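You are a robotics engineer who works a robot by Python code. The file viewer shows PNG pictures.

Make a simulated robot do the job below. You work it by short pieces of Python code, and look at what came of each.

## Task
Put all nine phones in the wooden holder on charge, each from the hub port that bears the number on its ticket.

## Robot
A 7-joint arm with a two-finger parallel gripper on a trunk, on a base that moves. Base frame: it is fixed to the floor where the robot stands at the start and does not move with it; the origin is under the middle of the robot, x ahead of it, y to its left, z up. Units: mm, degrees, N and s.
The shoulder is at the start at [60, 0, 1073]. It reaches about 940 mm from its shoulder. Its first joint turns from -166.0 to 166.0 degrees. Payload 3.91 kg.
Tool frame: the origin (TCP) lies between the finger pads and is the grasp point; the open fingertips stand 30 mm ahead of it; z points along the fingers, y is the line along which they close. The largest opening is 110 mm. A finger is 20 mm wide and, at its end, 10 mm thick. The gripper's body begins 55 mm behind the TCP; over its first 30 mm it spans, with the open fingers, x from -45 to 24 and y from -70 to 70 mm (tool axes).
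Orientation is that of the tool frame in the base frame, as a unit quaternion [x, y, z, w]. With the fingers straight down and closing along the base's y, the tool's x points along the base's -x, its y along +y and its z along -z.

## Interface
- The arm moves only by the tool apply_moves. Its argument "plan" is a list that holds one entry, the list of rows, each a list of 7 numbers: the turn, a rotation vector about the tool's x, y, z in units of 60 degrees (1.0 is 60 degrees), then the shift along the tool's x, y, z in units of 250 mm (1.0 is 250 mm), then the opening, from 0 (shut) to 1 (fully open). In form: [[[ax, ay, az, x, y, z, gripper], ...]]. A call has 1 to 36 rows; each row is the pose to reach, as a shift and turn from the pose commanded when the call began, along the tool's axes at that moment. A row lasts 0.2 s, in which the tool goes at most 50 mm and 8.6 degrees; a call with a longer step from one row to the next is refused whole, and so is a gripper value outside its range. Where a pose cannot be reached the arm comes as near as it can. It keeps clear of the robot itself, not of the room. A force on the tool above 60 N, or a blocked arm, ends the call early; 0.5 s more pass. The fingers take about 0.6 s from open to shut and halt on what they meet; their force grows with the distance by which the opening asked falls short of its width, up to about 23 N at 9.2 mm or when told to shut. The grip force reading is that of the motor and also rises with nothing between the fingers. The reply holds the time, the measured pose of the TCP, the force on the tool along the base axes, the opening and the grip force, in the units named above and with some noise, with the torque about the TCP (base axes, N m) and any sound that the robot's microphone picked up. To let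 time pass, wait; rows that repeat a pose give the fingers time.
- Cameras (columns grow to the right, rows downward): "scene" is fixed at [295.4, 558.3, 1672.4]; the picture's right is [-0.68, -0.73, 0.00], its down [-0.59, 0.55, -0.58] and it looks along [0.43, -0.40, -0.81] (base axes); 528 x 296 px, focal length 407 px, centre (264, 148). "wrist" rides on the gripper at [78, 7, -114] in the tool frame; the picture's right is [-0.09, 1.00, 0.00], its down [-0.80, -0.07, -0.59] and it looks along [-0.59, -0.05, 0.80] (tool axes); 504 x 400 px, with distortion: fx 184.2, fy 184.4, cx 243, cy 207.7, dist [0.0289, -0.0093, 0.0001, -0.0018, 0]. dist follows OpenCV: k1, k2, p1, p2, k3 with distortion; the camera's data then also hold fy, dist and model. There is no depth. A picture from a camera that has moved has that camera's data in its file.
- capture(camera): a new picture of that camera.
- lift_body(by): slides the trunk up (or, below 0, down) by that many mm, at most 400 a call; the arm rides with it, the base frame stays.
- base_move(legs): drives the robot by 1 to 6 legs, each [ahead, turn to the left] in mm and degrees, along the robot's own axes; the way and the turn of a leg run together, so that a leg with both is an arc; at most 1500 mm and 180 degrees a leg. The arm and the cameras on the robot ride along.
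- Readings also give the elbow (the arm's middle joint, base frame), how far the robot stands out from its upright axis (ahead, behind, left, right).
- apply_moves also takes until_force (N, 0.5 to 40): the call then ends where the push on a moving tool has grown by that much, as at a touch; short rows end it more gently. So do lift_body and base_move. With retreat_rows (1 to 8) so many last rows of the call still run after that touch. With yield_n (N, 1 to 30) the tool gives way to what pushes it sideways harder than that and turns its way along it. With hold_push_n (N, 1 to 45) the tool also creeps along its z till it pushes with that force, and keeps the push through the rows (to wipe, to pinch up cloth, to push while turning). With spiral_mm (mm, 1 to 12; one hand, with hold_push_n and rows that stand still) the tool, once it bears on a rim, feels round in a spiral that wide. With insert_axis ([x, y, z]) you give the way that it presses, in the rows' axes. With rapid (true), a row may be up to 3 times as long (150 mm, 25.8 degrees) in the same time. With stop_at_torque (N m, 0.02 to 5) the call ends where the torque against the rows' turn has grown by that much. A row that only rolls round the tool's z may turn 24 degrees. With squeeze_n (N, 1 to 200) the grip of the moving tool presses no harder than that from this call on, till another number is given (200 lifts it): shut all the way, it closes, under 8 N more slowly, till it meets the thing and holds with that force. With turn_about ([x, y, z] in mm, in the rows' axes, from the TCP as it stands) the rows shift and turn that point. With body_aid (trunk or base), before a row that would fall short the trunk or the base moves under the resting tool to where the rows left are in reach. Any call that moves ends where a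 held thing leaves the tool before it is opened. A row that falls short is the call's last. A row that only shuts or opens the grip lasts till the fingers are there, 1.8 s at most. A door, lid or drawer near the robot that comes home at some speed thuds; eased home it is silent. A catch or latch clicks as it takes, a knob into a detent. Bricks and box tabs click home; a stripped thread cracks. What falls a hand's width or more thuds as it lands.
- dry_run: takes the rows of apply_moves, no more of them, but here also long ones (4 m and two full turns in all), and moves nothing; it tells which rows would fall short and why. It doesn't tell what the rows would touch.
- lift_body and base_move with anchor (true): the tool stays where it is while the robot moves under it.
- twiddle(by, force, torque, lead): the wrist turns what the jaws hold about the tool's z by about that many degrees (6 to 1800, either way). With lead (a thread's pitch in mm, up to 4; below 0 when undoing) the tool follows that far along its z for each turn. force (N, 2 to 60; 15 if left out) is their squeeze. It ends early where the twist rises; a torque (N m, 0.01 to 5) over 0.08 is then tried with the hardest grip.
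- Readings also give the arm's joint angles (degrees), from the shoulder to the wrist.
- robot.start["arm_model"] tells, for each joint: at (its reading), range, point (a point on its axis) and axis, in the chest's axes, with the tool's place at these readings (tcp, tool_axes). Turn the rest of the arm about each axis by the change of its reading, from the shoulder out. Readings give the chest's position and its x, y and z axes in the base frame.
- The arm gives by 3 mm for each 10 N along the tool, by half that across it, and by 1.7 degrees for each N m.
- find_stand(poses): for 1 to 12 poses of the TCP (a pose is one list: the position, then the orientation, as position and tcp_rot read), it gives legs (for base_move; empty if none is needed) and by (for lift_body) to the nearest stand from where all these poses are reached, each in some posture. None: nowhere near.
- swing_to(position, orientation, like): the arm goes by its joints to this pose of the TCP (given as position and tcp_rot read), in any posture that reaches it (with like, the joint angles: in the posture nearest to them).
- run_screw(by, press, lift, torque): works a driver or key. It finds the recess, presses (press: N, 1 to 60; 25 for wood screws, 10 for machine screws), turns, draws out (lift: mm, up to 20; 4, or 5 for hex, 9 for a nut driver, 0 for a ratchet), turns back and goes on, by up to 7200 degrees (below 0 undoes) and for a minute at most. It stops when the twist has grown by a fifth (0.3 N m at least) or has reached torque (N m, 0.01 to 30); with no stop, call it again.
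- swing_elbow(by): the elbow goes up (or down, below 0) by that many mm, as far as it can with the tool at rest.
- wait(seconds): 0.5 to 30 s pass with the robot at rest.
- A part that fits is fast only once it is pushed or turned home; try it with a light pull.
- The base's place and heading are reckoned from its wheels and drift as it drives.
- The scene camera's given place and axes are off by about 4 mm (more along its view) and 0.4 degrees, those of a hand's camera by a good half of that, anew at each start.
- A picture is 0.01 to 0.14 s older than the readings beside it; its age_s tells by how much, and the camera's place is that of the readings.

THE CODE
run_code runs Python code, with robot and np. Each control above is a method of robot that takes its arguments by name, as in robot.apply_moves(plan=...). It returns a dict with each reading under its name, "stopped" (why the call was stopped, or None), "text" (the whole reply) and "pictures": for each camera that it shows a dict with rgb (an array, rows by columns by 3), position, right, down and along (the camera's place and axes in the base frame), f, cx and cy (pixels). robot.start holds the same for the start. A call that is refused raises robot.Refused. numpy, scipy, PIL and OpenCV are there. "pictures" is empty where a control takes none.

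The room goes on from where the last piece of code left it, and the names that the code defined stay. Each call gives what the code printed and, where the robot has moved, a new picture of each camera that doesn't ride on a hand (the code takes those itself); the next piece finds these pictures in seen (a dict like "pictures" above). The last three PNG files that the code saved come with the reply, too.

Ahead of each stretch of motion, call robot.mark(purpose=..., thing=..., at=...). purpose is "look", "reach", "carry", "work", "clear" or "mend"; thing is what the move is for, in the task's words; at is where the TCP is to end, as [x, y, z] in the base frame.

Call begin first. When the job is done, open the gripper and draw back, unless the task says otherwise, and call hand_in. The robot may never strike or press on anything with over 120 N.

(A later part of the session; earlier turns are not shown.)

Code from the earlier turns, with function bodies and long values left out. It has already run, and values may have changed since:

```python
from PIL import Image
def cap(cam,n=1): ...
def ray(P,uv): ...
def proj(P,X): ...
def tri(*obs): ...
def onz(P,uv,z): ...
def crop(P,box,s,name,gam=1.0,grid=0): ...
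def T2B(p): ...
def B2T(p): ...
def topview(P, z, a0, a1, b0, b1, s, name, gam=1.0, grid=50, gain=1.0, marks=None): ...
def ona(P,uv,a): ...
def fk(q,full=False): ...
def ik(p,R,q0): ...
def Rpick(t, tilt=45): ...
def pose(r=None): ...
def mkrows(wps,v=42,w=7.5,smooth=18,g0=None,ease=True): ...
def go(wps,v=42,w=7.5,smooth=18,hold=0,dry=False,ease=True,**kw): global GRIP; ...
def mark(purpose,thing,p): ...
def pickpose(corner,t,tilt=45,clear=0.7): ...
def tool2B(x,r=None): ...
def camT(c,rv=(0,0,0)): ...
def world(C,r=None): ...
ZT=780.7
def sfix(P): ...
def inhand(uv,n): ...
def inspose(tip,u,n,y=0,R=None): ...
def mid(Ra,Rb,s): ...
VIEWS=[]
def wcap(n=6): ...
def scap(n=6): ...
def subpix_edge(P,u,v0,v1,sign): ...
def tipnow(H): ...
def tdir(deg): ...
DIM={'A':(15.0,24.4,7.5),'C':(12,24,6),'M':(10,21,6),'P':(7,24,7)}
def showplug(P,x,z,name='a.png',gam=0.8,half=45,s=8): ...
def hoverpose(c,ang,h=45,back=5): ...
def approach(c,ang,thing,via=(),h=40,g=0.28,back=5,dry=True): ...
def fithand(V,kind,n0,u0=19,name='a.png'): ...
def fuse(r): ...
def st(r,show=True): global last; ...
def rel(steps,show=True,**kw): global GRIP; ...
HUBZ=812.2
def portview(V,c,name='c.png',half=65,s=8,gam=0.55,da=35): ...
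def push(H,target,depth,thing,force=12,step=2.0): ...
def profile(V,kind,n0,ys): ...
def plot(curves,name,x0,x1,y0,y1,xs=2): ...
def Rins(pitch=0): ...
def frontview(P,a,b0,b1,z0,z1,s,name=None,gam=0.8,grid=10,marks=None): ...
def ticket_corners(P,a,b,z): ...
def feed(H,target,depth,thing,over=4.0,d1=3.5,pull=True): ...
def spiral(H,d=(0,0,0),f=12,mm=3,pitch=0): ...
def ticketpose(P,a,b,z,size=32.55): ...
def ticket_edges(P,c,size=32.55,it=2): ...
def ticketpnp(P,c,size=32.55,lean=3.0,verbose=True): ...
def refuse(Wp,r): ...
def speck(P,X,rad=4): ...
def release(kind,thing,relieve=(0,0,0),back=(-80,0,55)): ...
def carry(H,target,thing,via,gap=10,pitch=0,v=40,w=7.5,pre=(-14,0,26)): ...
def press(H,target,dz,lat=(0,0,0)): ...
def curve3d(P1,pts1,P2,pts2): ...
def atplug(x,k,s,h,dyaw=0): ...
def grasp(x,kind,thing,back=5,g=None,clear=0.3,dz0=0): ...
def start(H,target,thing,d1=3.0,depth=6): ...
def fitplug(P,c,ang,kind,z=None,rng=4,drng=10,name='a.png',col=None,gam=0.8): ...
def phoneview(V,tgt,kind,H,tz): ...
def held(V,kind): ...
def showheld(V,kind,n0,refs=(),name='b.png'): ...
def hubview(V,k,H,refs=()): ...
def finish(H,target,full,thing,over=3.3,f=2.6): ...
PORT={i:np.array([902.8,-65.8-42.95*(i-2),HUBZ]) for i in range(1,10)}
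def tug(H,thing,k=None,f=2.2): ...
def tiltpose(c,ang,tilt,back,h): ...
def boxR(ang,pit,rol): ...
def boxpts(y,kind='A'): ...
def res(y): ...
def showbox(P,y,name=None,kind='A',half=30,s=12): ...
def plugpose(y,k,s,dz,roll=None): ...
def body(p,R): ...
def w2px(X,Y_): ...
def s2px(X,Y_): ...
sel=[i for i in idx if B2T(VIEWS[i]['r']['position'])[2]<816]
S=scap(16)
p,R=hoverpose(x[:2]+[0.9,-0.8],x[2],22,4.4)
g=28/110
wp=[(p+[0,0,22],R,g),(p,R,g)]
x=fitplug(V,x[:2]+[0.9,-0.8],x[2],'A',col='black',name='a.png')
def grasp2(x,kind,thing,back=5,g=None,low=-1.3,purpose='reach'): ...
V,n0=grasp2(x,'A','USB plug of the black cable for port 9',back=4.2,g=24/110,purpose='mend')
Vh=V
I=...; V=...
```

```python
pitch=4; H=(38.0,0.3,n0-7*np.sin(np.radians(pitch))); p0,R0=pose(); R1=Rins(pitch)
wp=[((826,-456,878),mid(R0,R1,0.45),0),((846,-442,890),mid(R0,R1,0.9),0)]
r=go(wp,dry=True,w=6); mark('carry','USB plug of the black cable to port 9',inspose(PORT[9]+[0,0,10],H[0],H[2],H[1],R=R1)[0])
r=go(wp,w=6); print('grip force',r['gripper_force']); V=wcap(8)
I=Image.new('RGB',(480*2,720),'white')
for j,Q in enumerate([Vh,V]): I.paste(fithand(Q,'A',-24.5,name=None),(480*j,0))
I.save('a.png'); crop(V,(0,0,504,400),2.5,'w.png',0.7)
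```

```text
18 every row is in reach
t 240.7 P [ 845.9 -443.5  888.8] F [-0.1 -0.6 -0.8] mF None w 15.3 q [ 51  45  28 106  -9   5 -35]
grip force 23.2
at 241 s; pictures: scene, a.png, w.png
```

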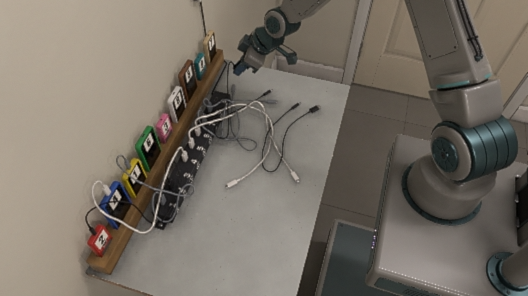

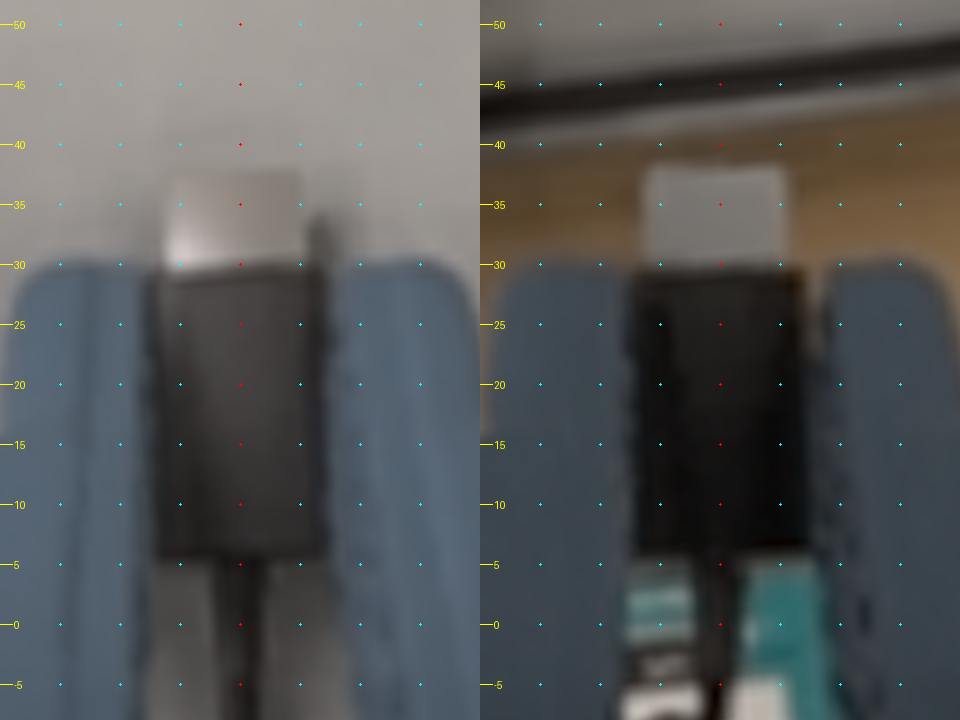

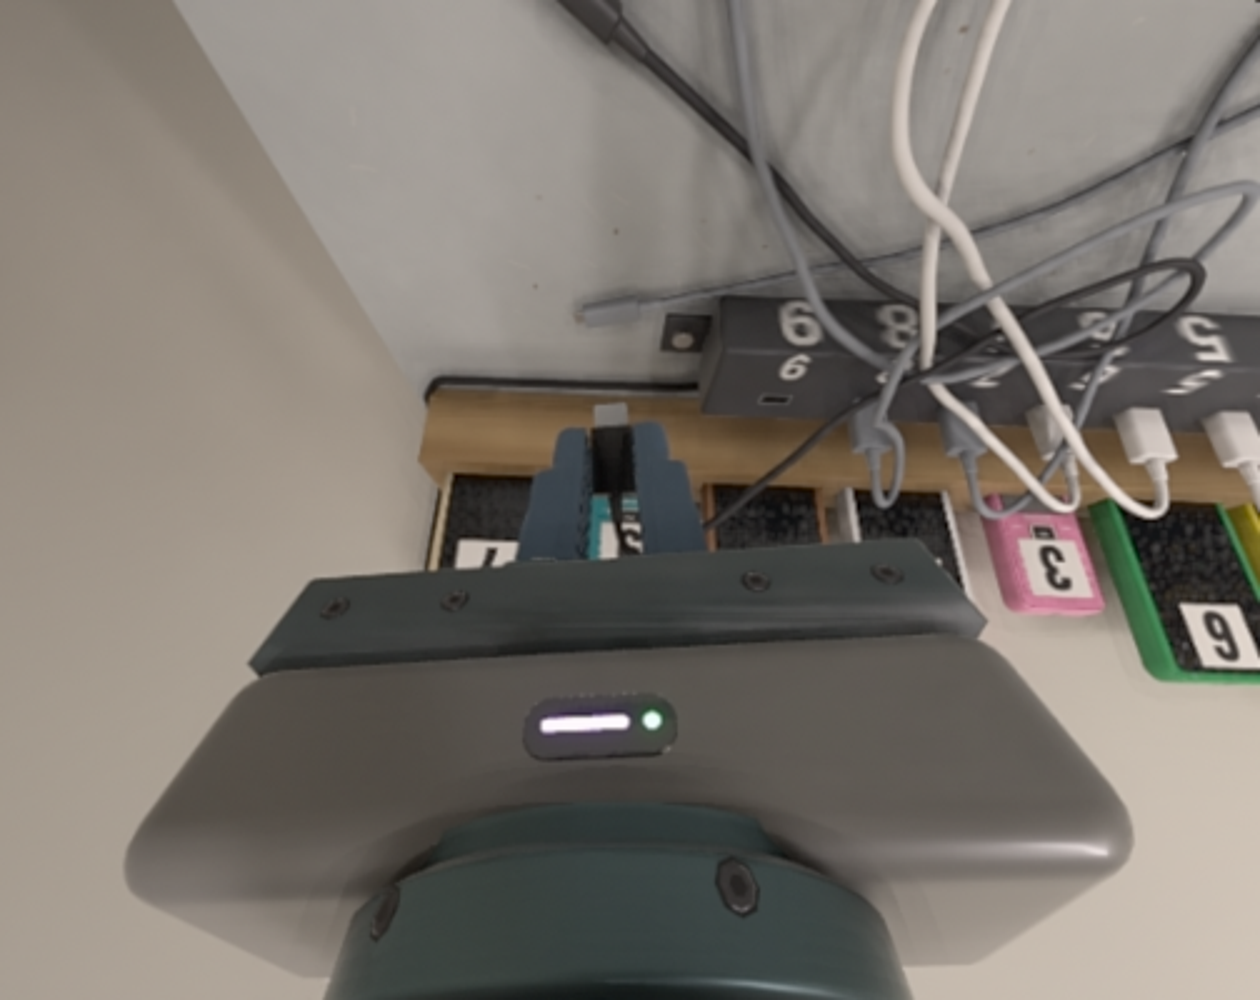

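```python
H=(38.2,0.4,n0-7*np.sin(np.radians(pitch)))
V=carry(H,PORT[9],'USB plug of the black cable to port 9',[((872,-408,872),1.0)],pitch=pitch,pre=(-1,-14,4),v=26)
hubview(V,9,H,[Vh]); crop(V,(0,0,504,400),2.5,'w.png',0.7)
```

```text
5 every row is in reach
t 242.3 P [ 879.7 -367.7  863.1] F [ 0.4 -0.2 -0.4] mF None w 15.3 q [ 44  48  27 110  -2 -11 -30]
tip [ 902.3 -367.3  823.3]
at 242 s; pictures: scene, b.png, w.png
```

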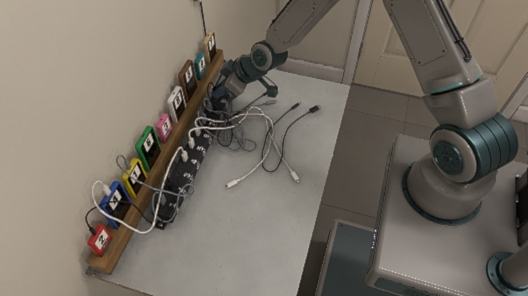

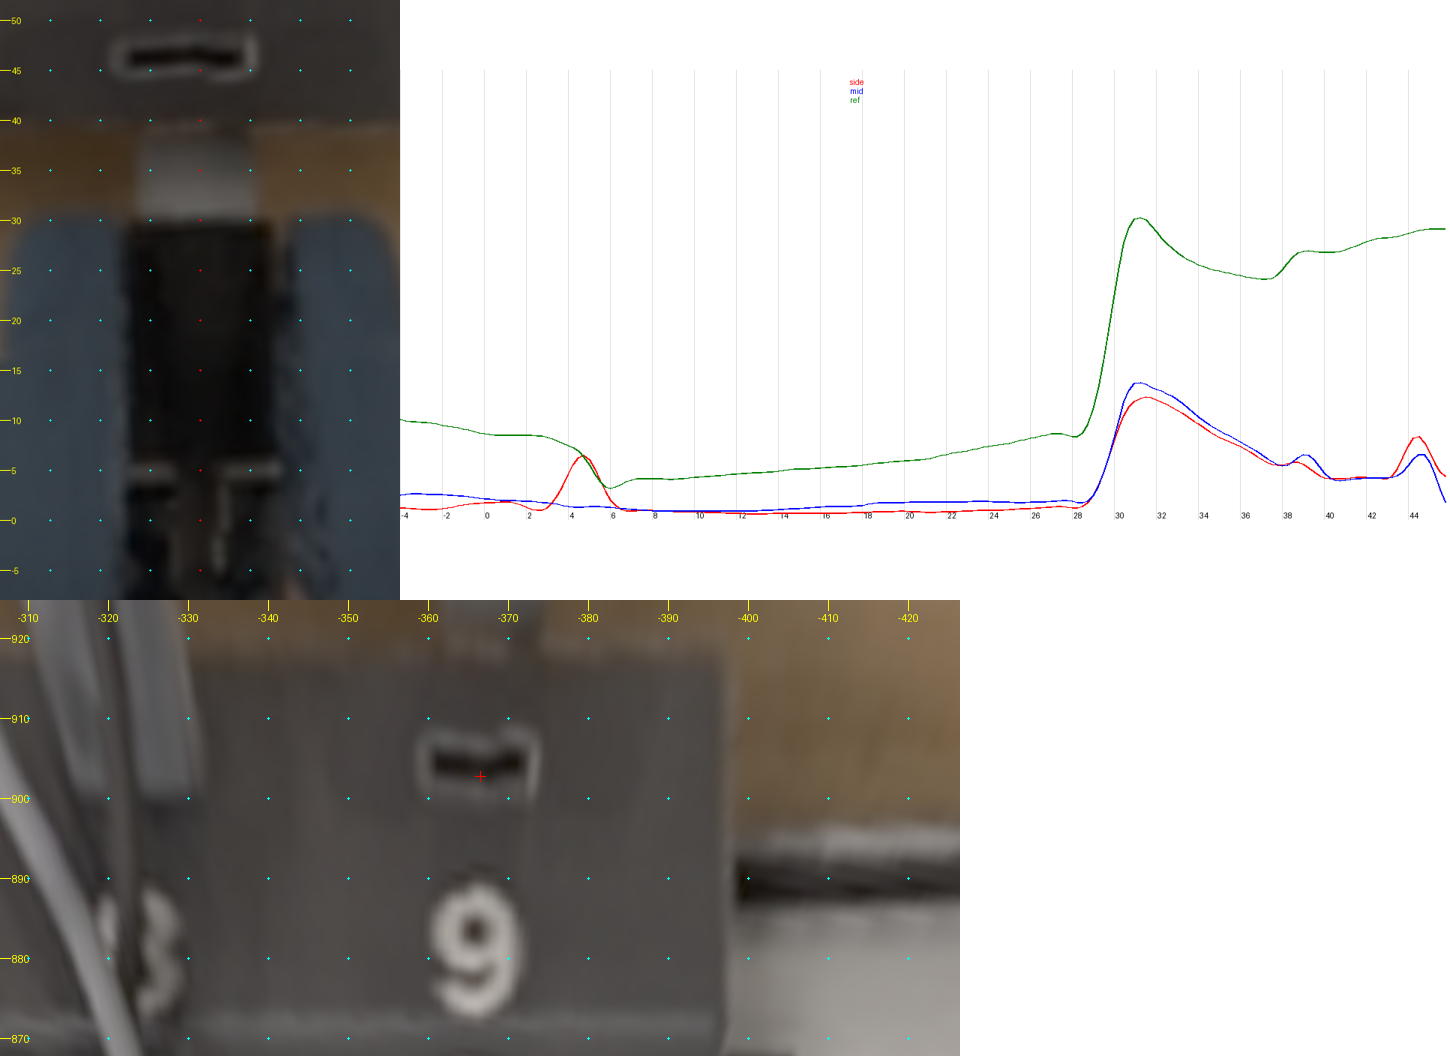

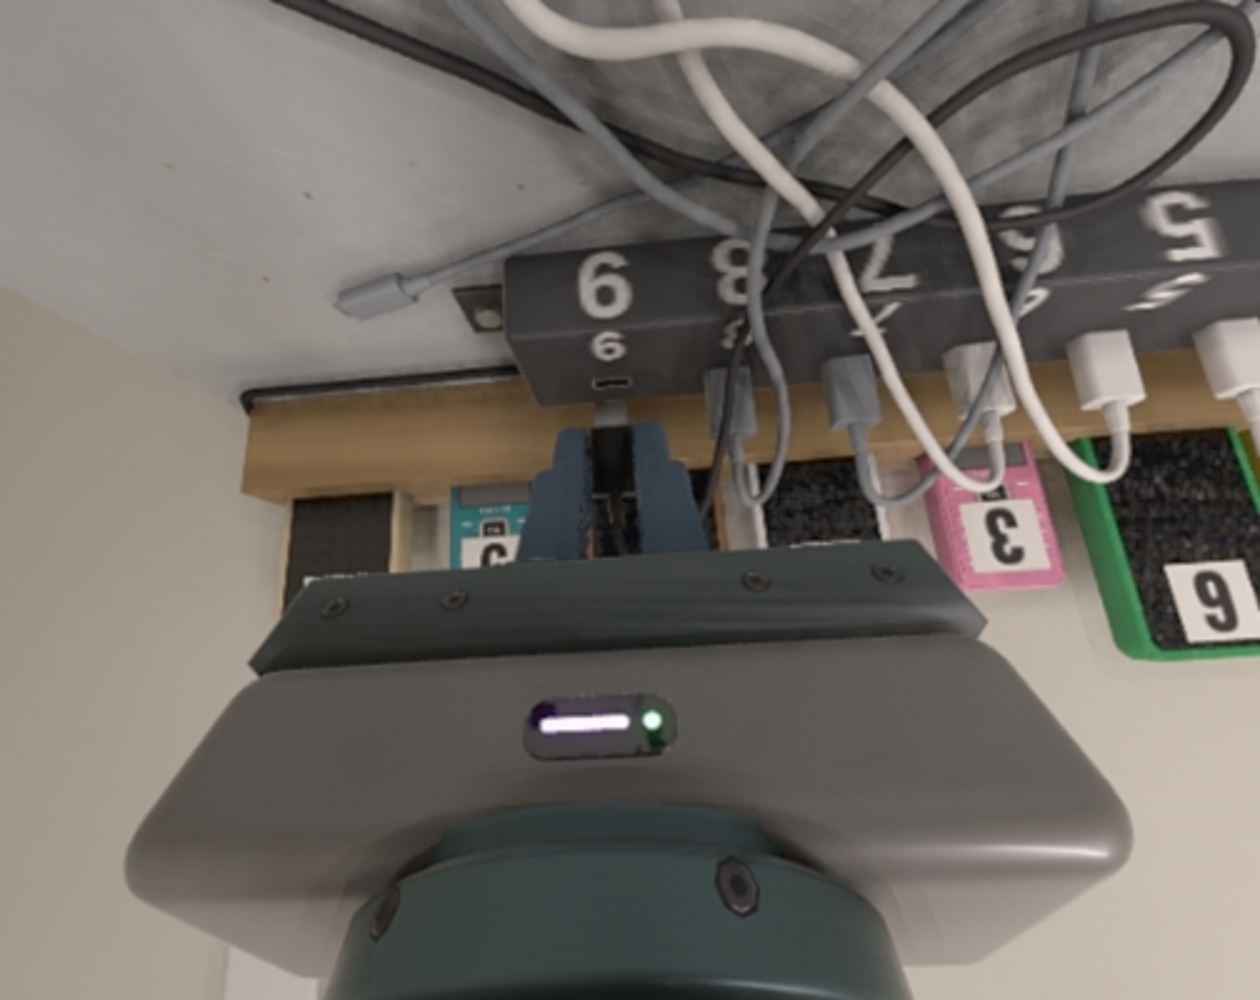

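```python
print(H); H=(38.2,0.3,-24.9)
dep=start(H,[902.9,-366.2,HUBZ],'USB plug into port 9',depth=9)
if dep>0.4: F=finish(H,PORT[9],8.8,'USB plug in port 9',f=2.0); print(F)
else:
    V=wcap(); crop(V,(205,135,285,205),10,'a.png',0.7,5)
```

```text
(38.2, 0.4, np.float64(-25.292365744336802))
t 243.8 P [ 881.9 -366.   851.6] F [-0.7 -0.2  7.2] mF [-1.2  0.1  8.5] w 15.3 q [ 43  50  27 110  -3 -13 -30]
start: tip [ 904.4 -365.8  811.9] depth 0.3
at 244 s; pictures: scene, a.png
```

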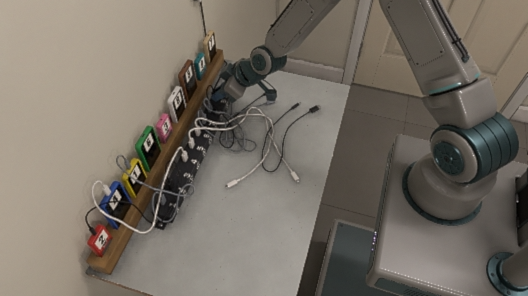

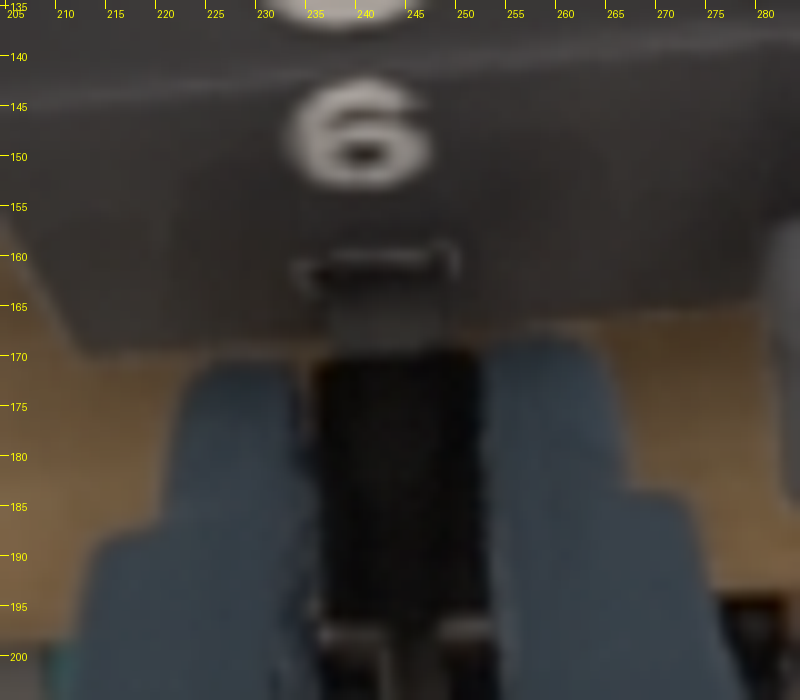

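```python
r=rel([((-0.3,0,2.6),0),((-1.3,-0.3,3.4),0),((-1.7,-0.3,2.0),0),((-1.7,-0.3,0.2),0),((-1.7,-0.3,0.2),0),((-1.7,-0.3,0.2),0)])
t=tipnow(H); dep=HUBZ-t[2]; print(t,dep)
V=wcap(); crop(V,(205,135,285,205),10,'a.png',0.7,5)
```

```text
t 245.1 P [ 881.1 -366.5  850.1] F [ 2.1 -0.9  3.2] mF [ 2.5 -0.3  3.4] w 15.3 q [ 43  50  27 110  -3 -13 -30]
[ 903.6 -366.3  810.4] 1.7815228972281147
at 245 s; pictures: scene, a.png
```

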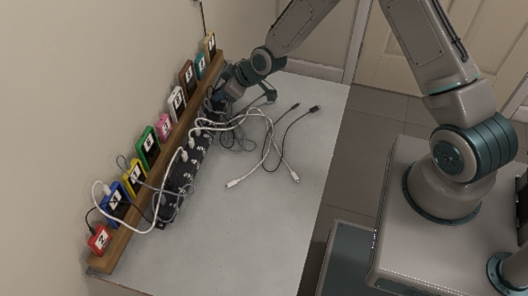

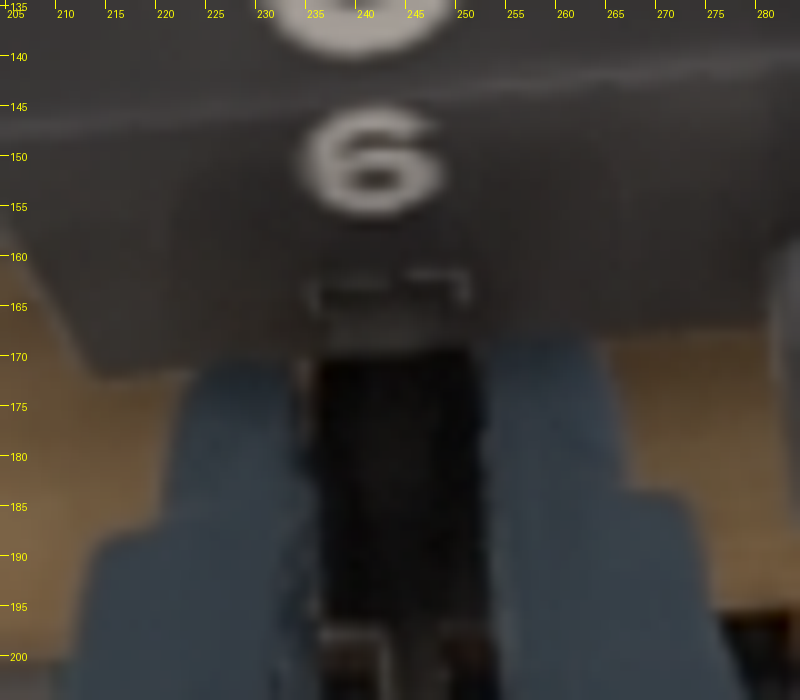

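```python
F=finish(H,PORT[9],8.8,'USB plug in port 9',f=2.0); print(F)
S=scap(10); topview(S,ZT+3,540,1000,-580,-60,2.6,'sv.png',grid=50,gam=0.8)
```

```text
t 246.6 P [ 880.5 -366.9  843.2] F [1.4 0.4 9.9] mF [ 1.2 -0.3 10.3] w 15.3 q [ 43  51  27 110  -4 -14 -30]
    ['heard: snap']
pressed: tip [ 903.2 -366.6  803.7] depth 8.5
t 247.5 P [ 880.4 -366.4  844.5] F [ 2.5  1.4 -0.2] mF [2.  0.2 0.3] w 15.3 q [ 43  51  27 110  -3 -13 -30]
t 248.2 P [ 880.9 -366.7  845.1] F [ 0.  -0.4 -1.6] mF [ 0.4  0.6 -1.7] w 15.3 q [ 43  51  27 109  -3 -13 -30]
pull: rose 1.5
picture change 1.7
[ 0.4  0.6 -1.7]
at 248 s; pictures: scene, a.png, sv.png
```

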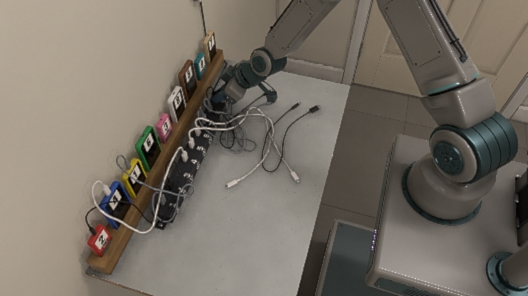

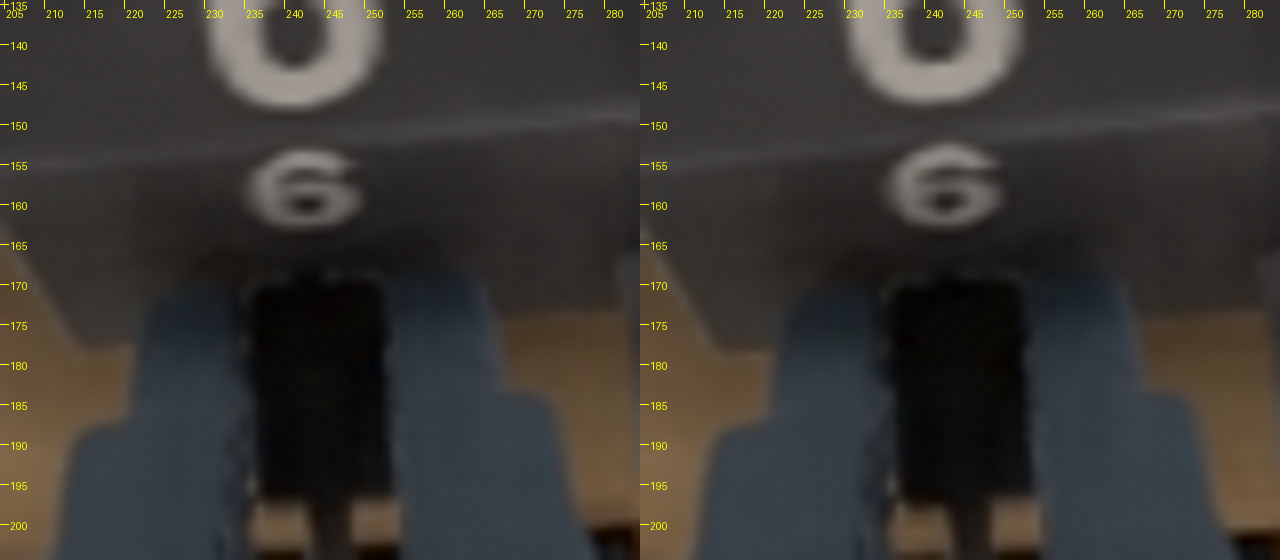

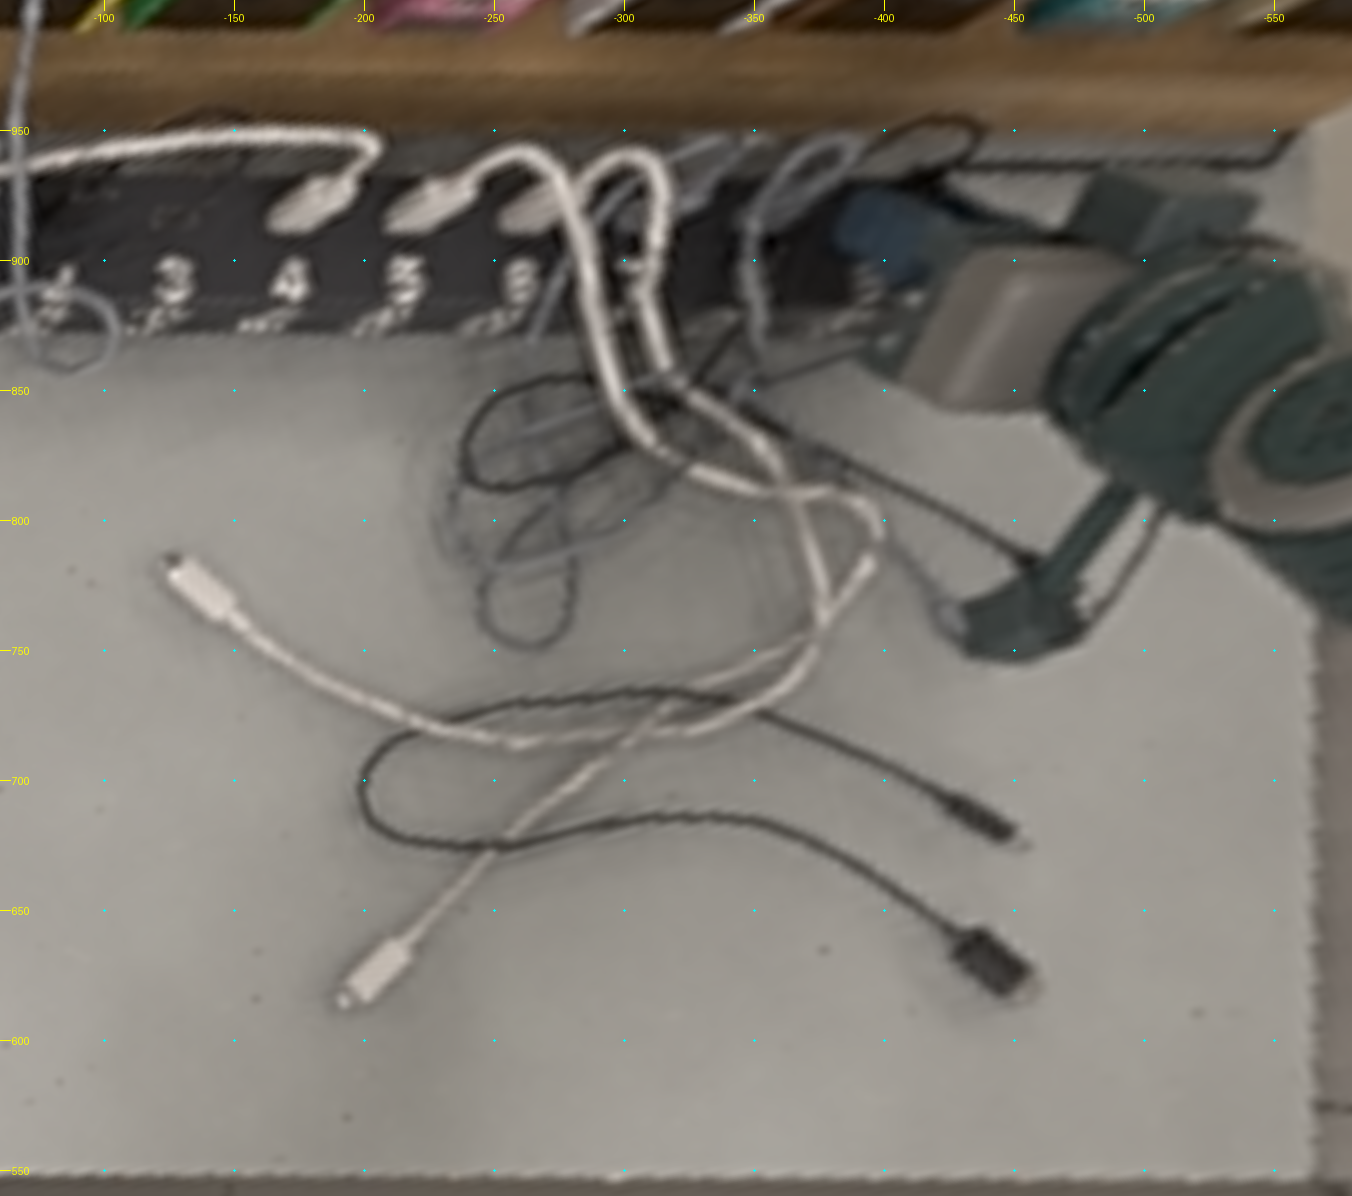

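```python
wp=release('A','USB plug in port 9',(0,0,F[2]/2.5),(-90,-20,70))
p0,R0=pose(); g=wp[0][2]; c=(630,-437); ang=-127
ph,Rh=hoverpose(c,ang,40,4.5)
via=[(p0+[-32,0,24],R0,g),(p0+[-90,-20,65],mid(R0,Rh,0.12),g),(np.array([700,-410,905]),mid(R0,Rh,0.7),g)]
V=approach(c,ang,'USB plug of the black cable for port 3',via=via,h=32,g=0.27,back=4.5)
x=fitplug(V,c,ang,'A',col='black',rng=5,name='a.png')
S=scap(10); crop(S,(170,60,330,180),9,'s.png',0.7)
```

```text
17 every row is in reach
t 253.0 P [ 641.5 -422.6  840.5] F [ 0.1 -0.3 -0.6] mF None w 29.1 q [  8  47 -10 116 -50  48 -25]
fit a,b,ang,w,l [ 629.  -435.8 -128.7   15.5   25.3] score 4.63
at 253 s; pictures: scene, a.png, s.png
```

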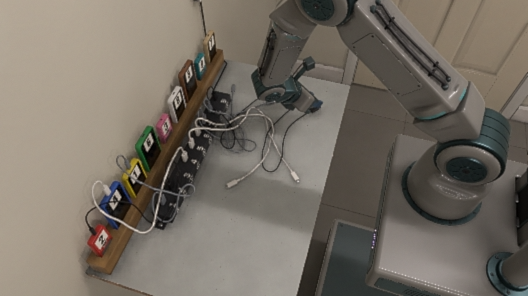

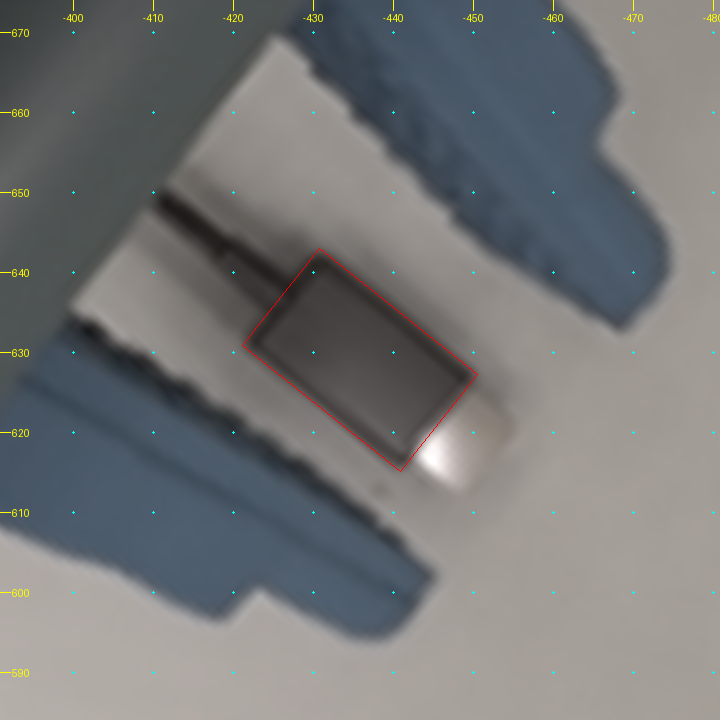

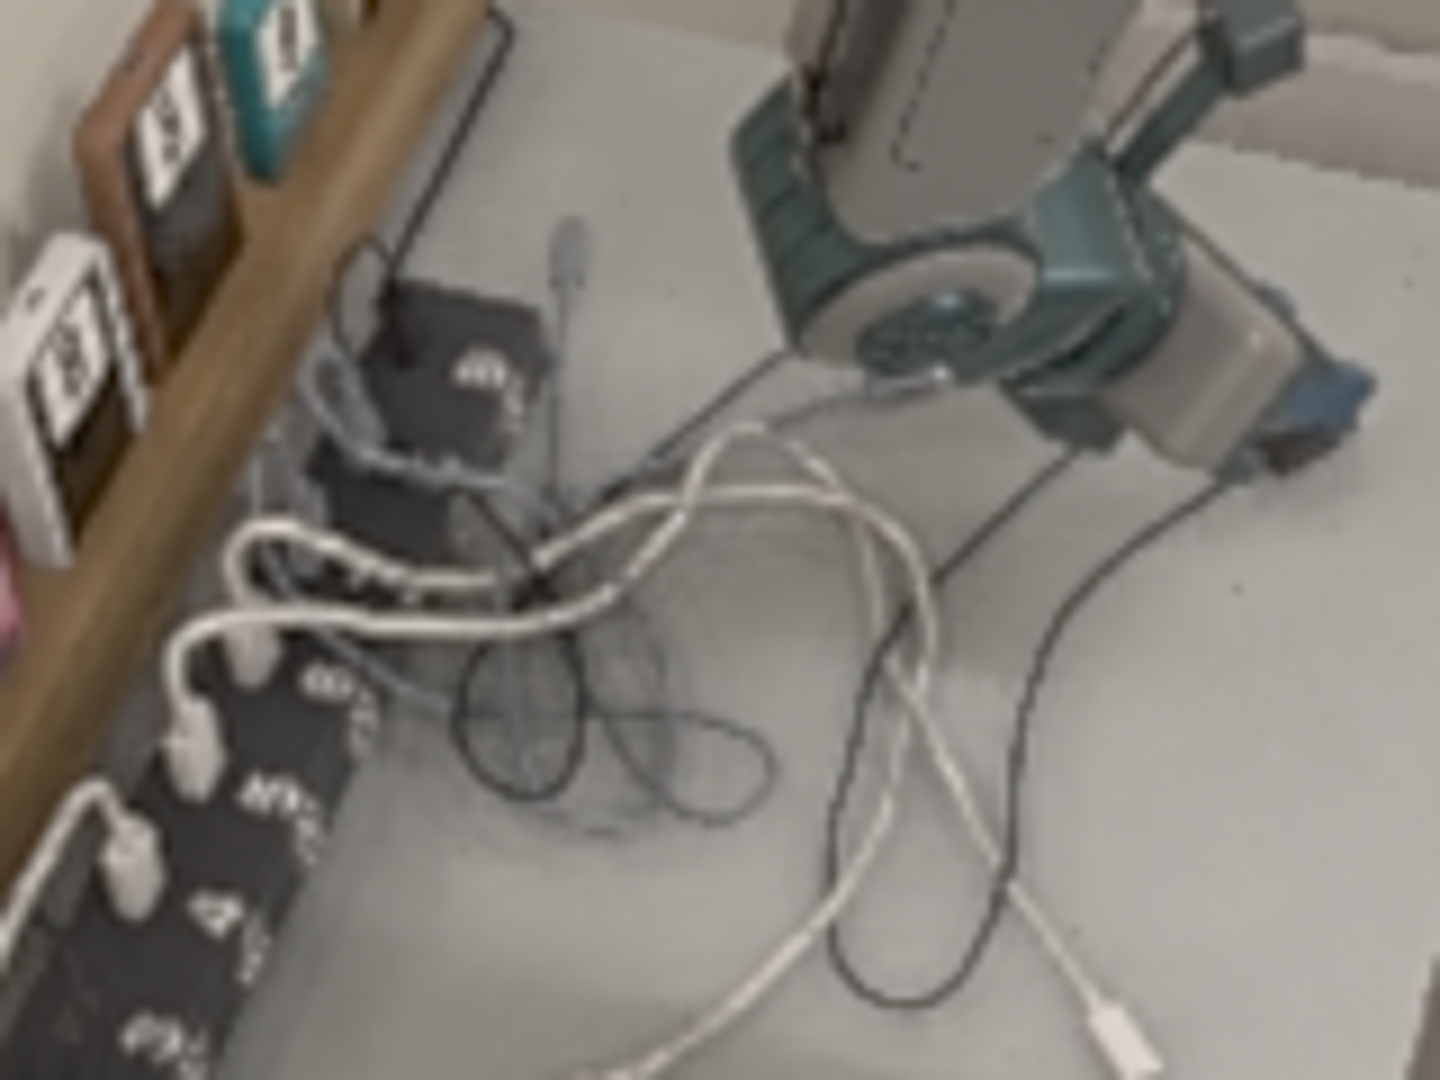

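```python
V,n0=grasp2(x,'A','USB plug of the black cable for port 3',back=4.7,g=25/110,low=-0.6); Vh=V
if n0 is not None: print(n0); showheld(V,'A',n0,[VIEWS[70]])
S=scap(10); crop(S,(70,120,230,260),8,'s.png',0.7)
```

```text
t 253.9 P [ 640.9 -419.9  812.8] F [-0.4 -0.8  0.2] mF None w 29.1 q [  8  51 -10 115 -49  47 -23]
t 254.8 P [ 641.3 -421.4  808.9] F [-0.2  0.3  0.8] mF [-0.1  0.2  0.2] w 20.1 q [  8  52 -10 114 -49  46 -23]
t 255.5 P [ 641.2 -421.2  808.6] F [ 0.7 -0.2  3.7] mF [-0.   0.2  3.2] w 20.1 q [  8  52 -10 114 -49  46 -23]
height over nominal contact -0.4, fz 3.2
t 256.6 P [ 640.9 -421.2  809. ] F [ 0.6  0.1 -0.1] mF [-0.1 -0.   0.1] w 14.9 q [  8  52 -10 114 -49  46 -23]
grip force 23.3
-24.65153658799657
at 257 s; pictures: scene, b.png, s.png
```

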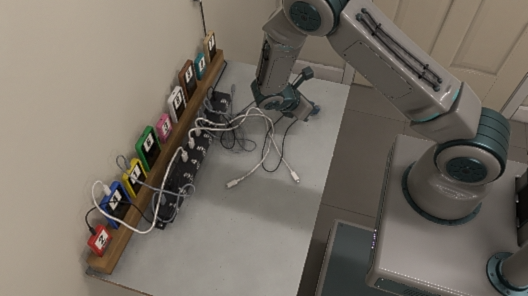

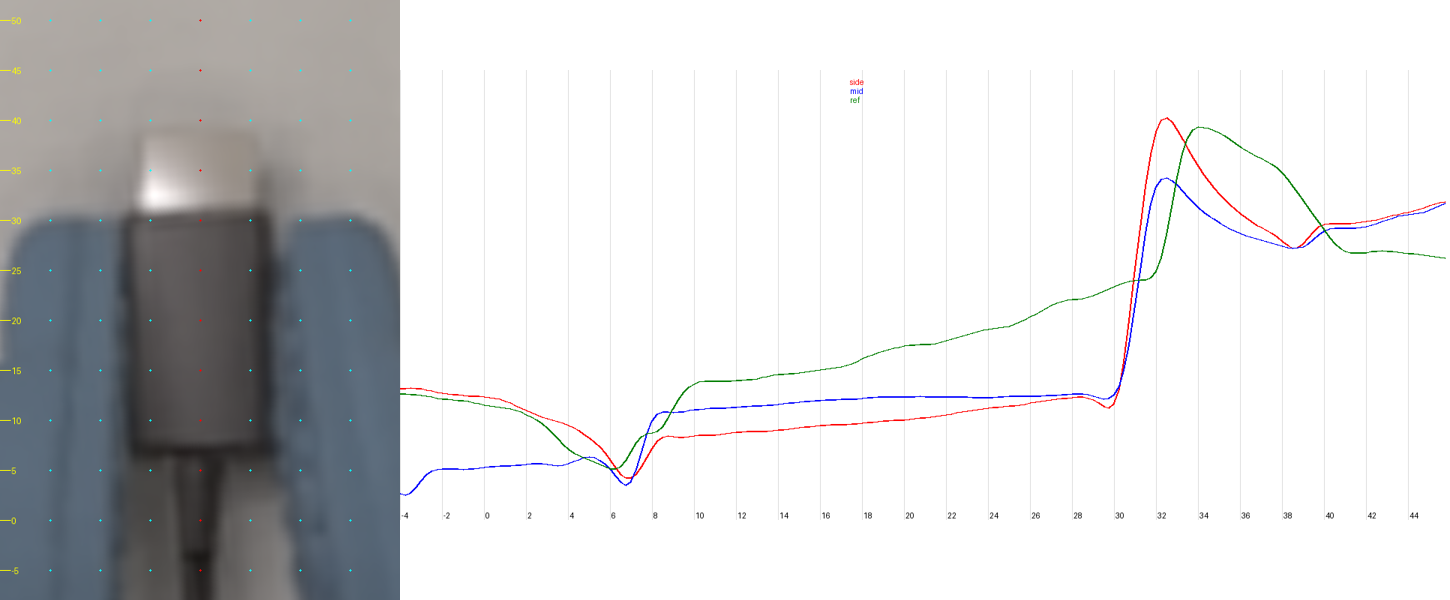

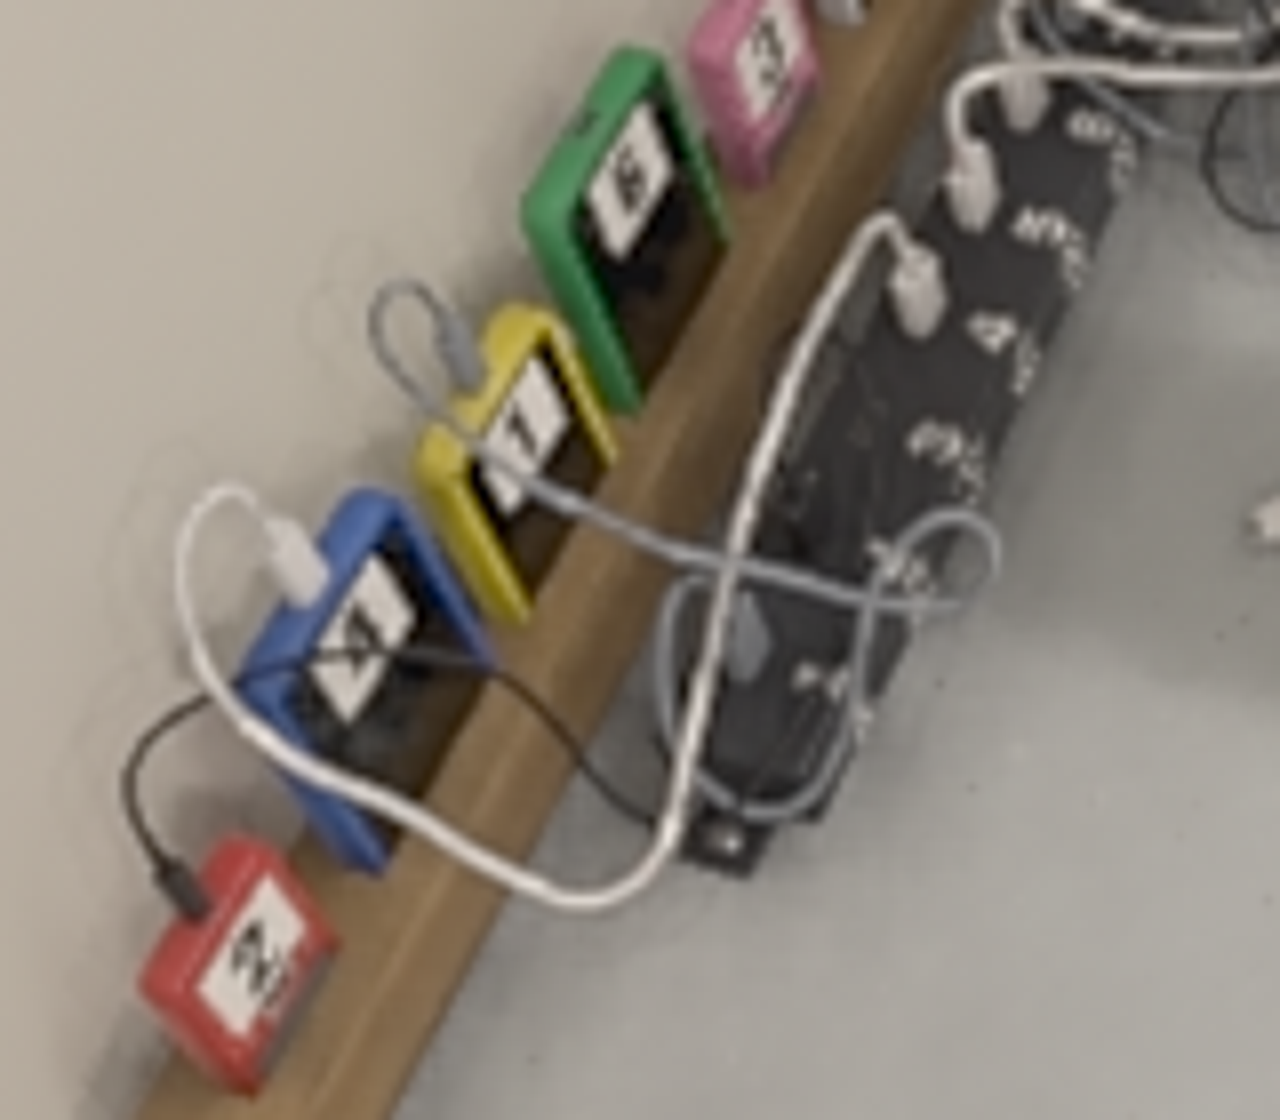

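```python
pitch=3; H=(39.2,0.2,n0-7.5*np.sin(np.radians(pitch))); p0,R0=pose(); R1=Rins(pitch)
wp=[(p0+[-5,-6,38],mid(R0,R1,0.04),0),((612,-415,888),mid(R0,R1,0.45),0),((598,-335,918),mid(R0,R1,0.8),0),((622,-185,928),mid(R0,R1,0.97),0),((715,-80,915),R1,0),((812,-98,882),R1,0)]
r=go(wp,dry=True,w=6.5)
if 'every row is in reach' in r['text']:
    mark('carry','USB plug of the black cable to port 3',inspose(PORT[3]+[0,0,10],H[0],H[2],H[1],R=R1)[0])
    r=go(wp,w=6.5); V=wcap(8); crop(V,(0,0,504,400),2.5,'w.png',0.7); showheld(V,'A',n0,[Vh])
```

```text
24 would fall short: row 13, 14, 15, 16, 17, 18, 19, 20, 21, 22 (row 13: joint 4 at its end (1 is at the shoulder); short by 19.0 mm and 6.0 degrees; another posture of the arm reaches the last pose; with body_aid the robot looks for a place from which the rows are in reach)
at 257 s; pictures: scene
```

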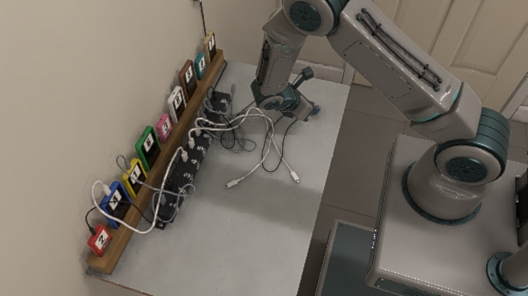

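```python
Rv=Rpick(tdir(180),0)
wp=[(p0+[-5,-6,38],mid(R0,R1,0.04),0),((618,-415,886),mid(R0,Rv,0.6),0),((612,-335,915),mid(R0,Rv,0.95),0),((640,-185,925),Rv,0),((730,-82,915),mid(Rv,R1,0.45),0),((812,-98,882),R1,0)]
r=go(wp,dry=True,w=6.5)
if 'every row is in reach' in r['text']:
    mark('carry','USB plug of the black cable to port 3',inspose(PORT[3]+[0,0,10],H[0],H[2],H[1],R=R1)[0])
    r=go(wp,w=6.5); V=wcap(8); crop(V,(0,0,504,400),2.5,'w.png',0.7); showheld(V,'A',n0,[Vh])
```

```text
23 every row is in reach
t 261.7 P [813.6 -97.4 883.2] F [-0.3 -1.  -0.3] mF None w 14.9 q [-39  39 -30 129 -10 -26  32]
at 262 s; pictures: scene, w.png, b.png
```

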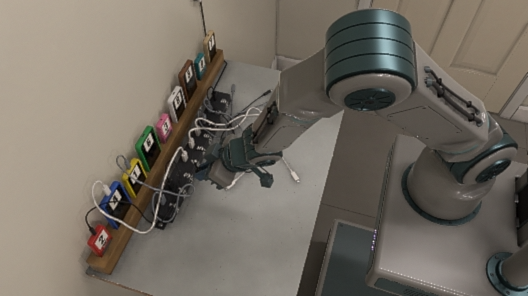

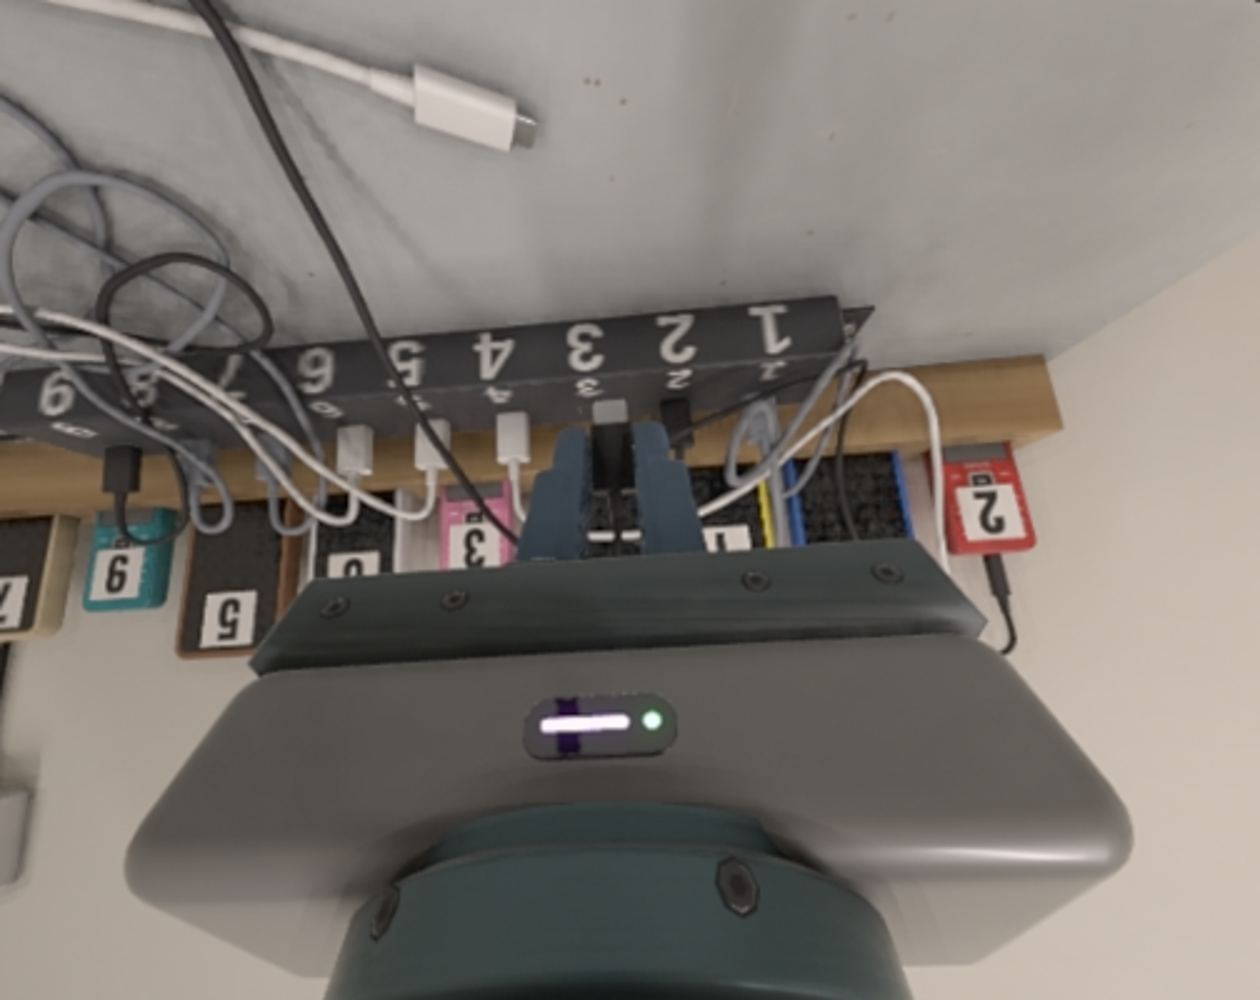

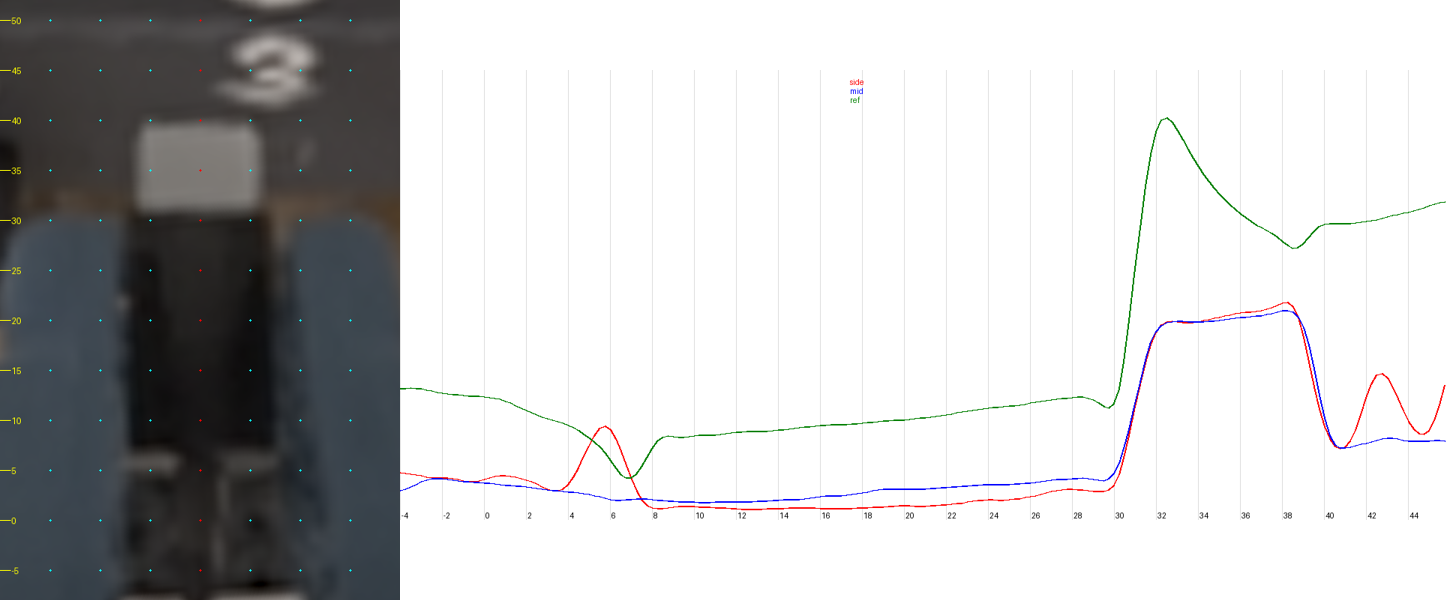

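```python
pitch=1.5; H=(39.4,0.1,n0-7.5*np.sin(np.radians(pitch)))
V=carry(H,PORT[3],'USB plug of the black cable to port 3',[],pitch=pitch,pre=(-22,2,4),v=24)
hubview(V,3,H,[Vh]); crop(V,(0,0,504,400),2.5,'w.png',0.7)
```

```text
5 every row is in reach
t 263.2 P [ 876.7 -109.1  860.2] F [ 0.3 -0.3  0.5] mF None w 14.9 q [-32  46 -26 118 -13 -24  33]
tip [ 900.4 -109.   820.1]
at 263 s; pictures: scene, b.png, w.png
```

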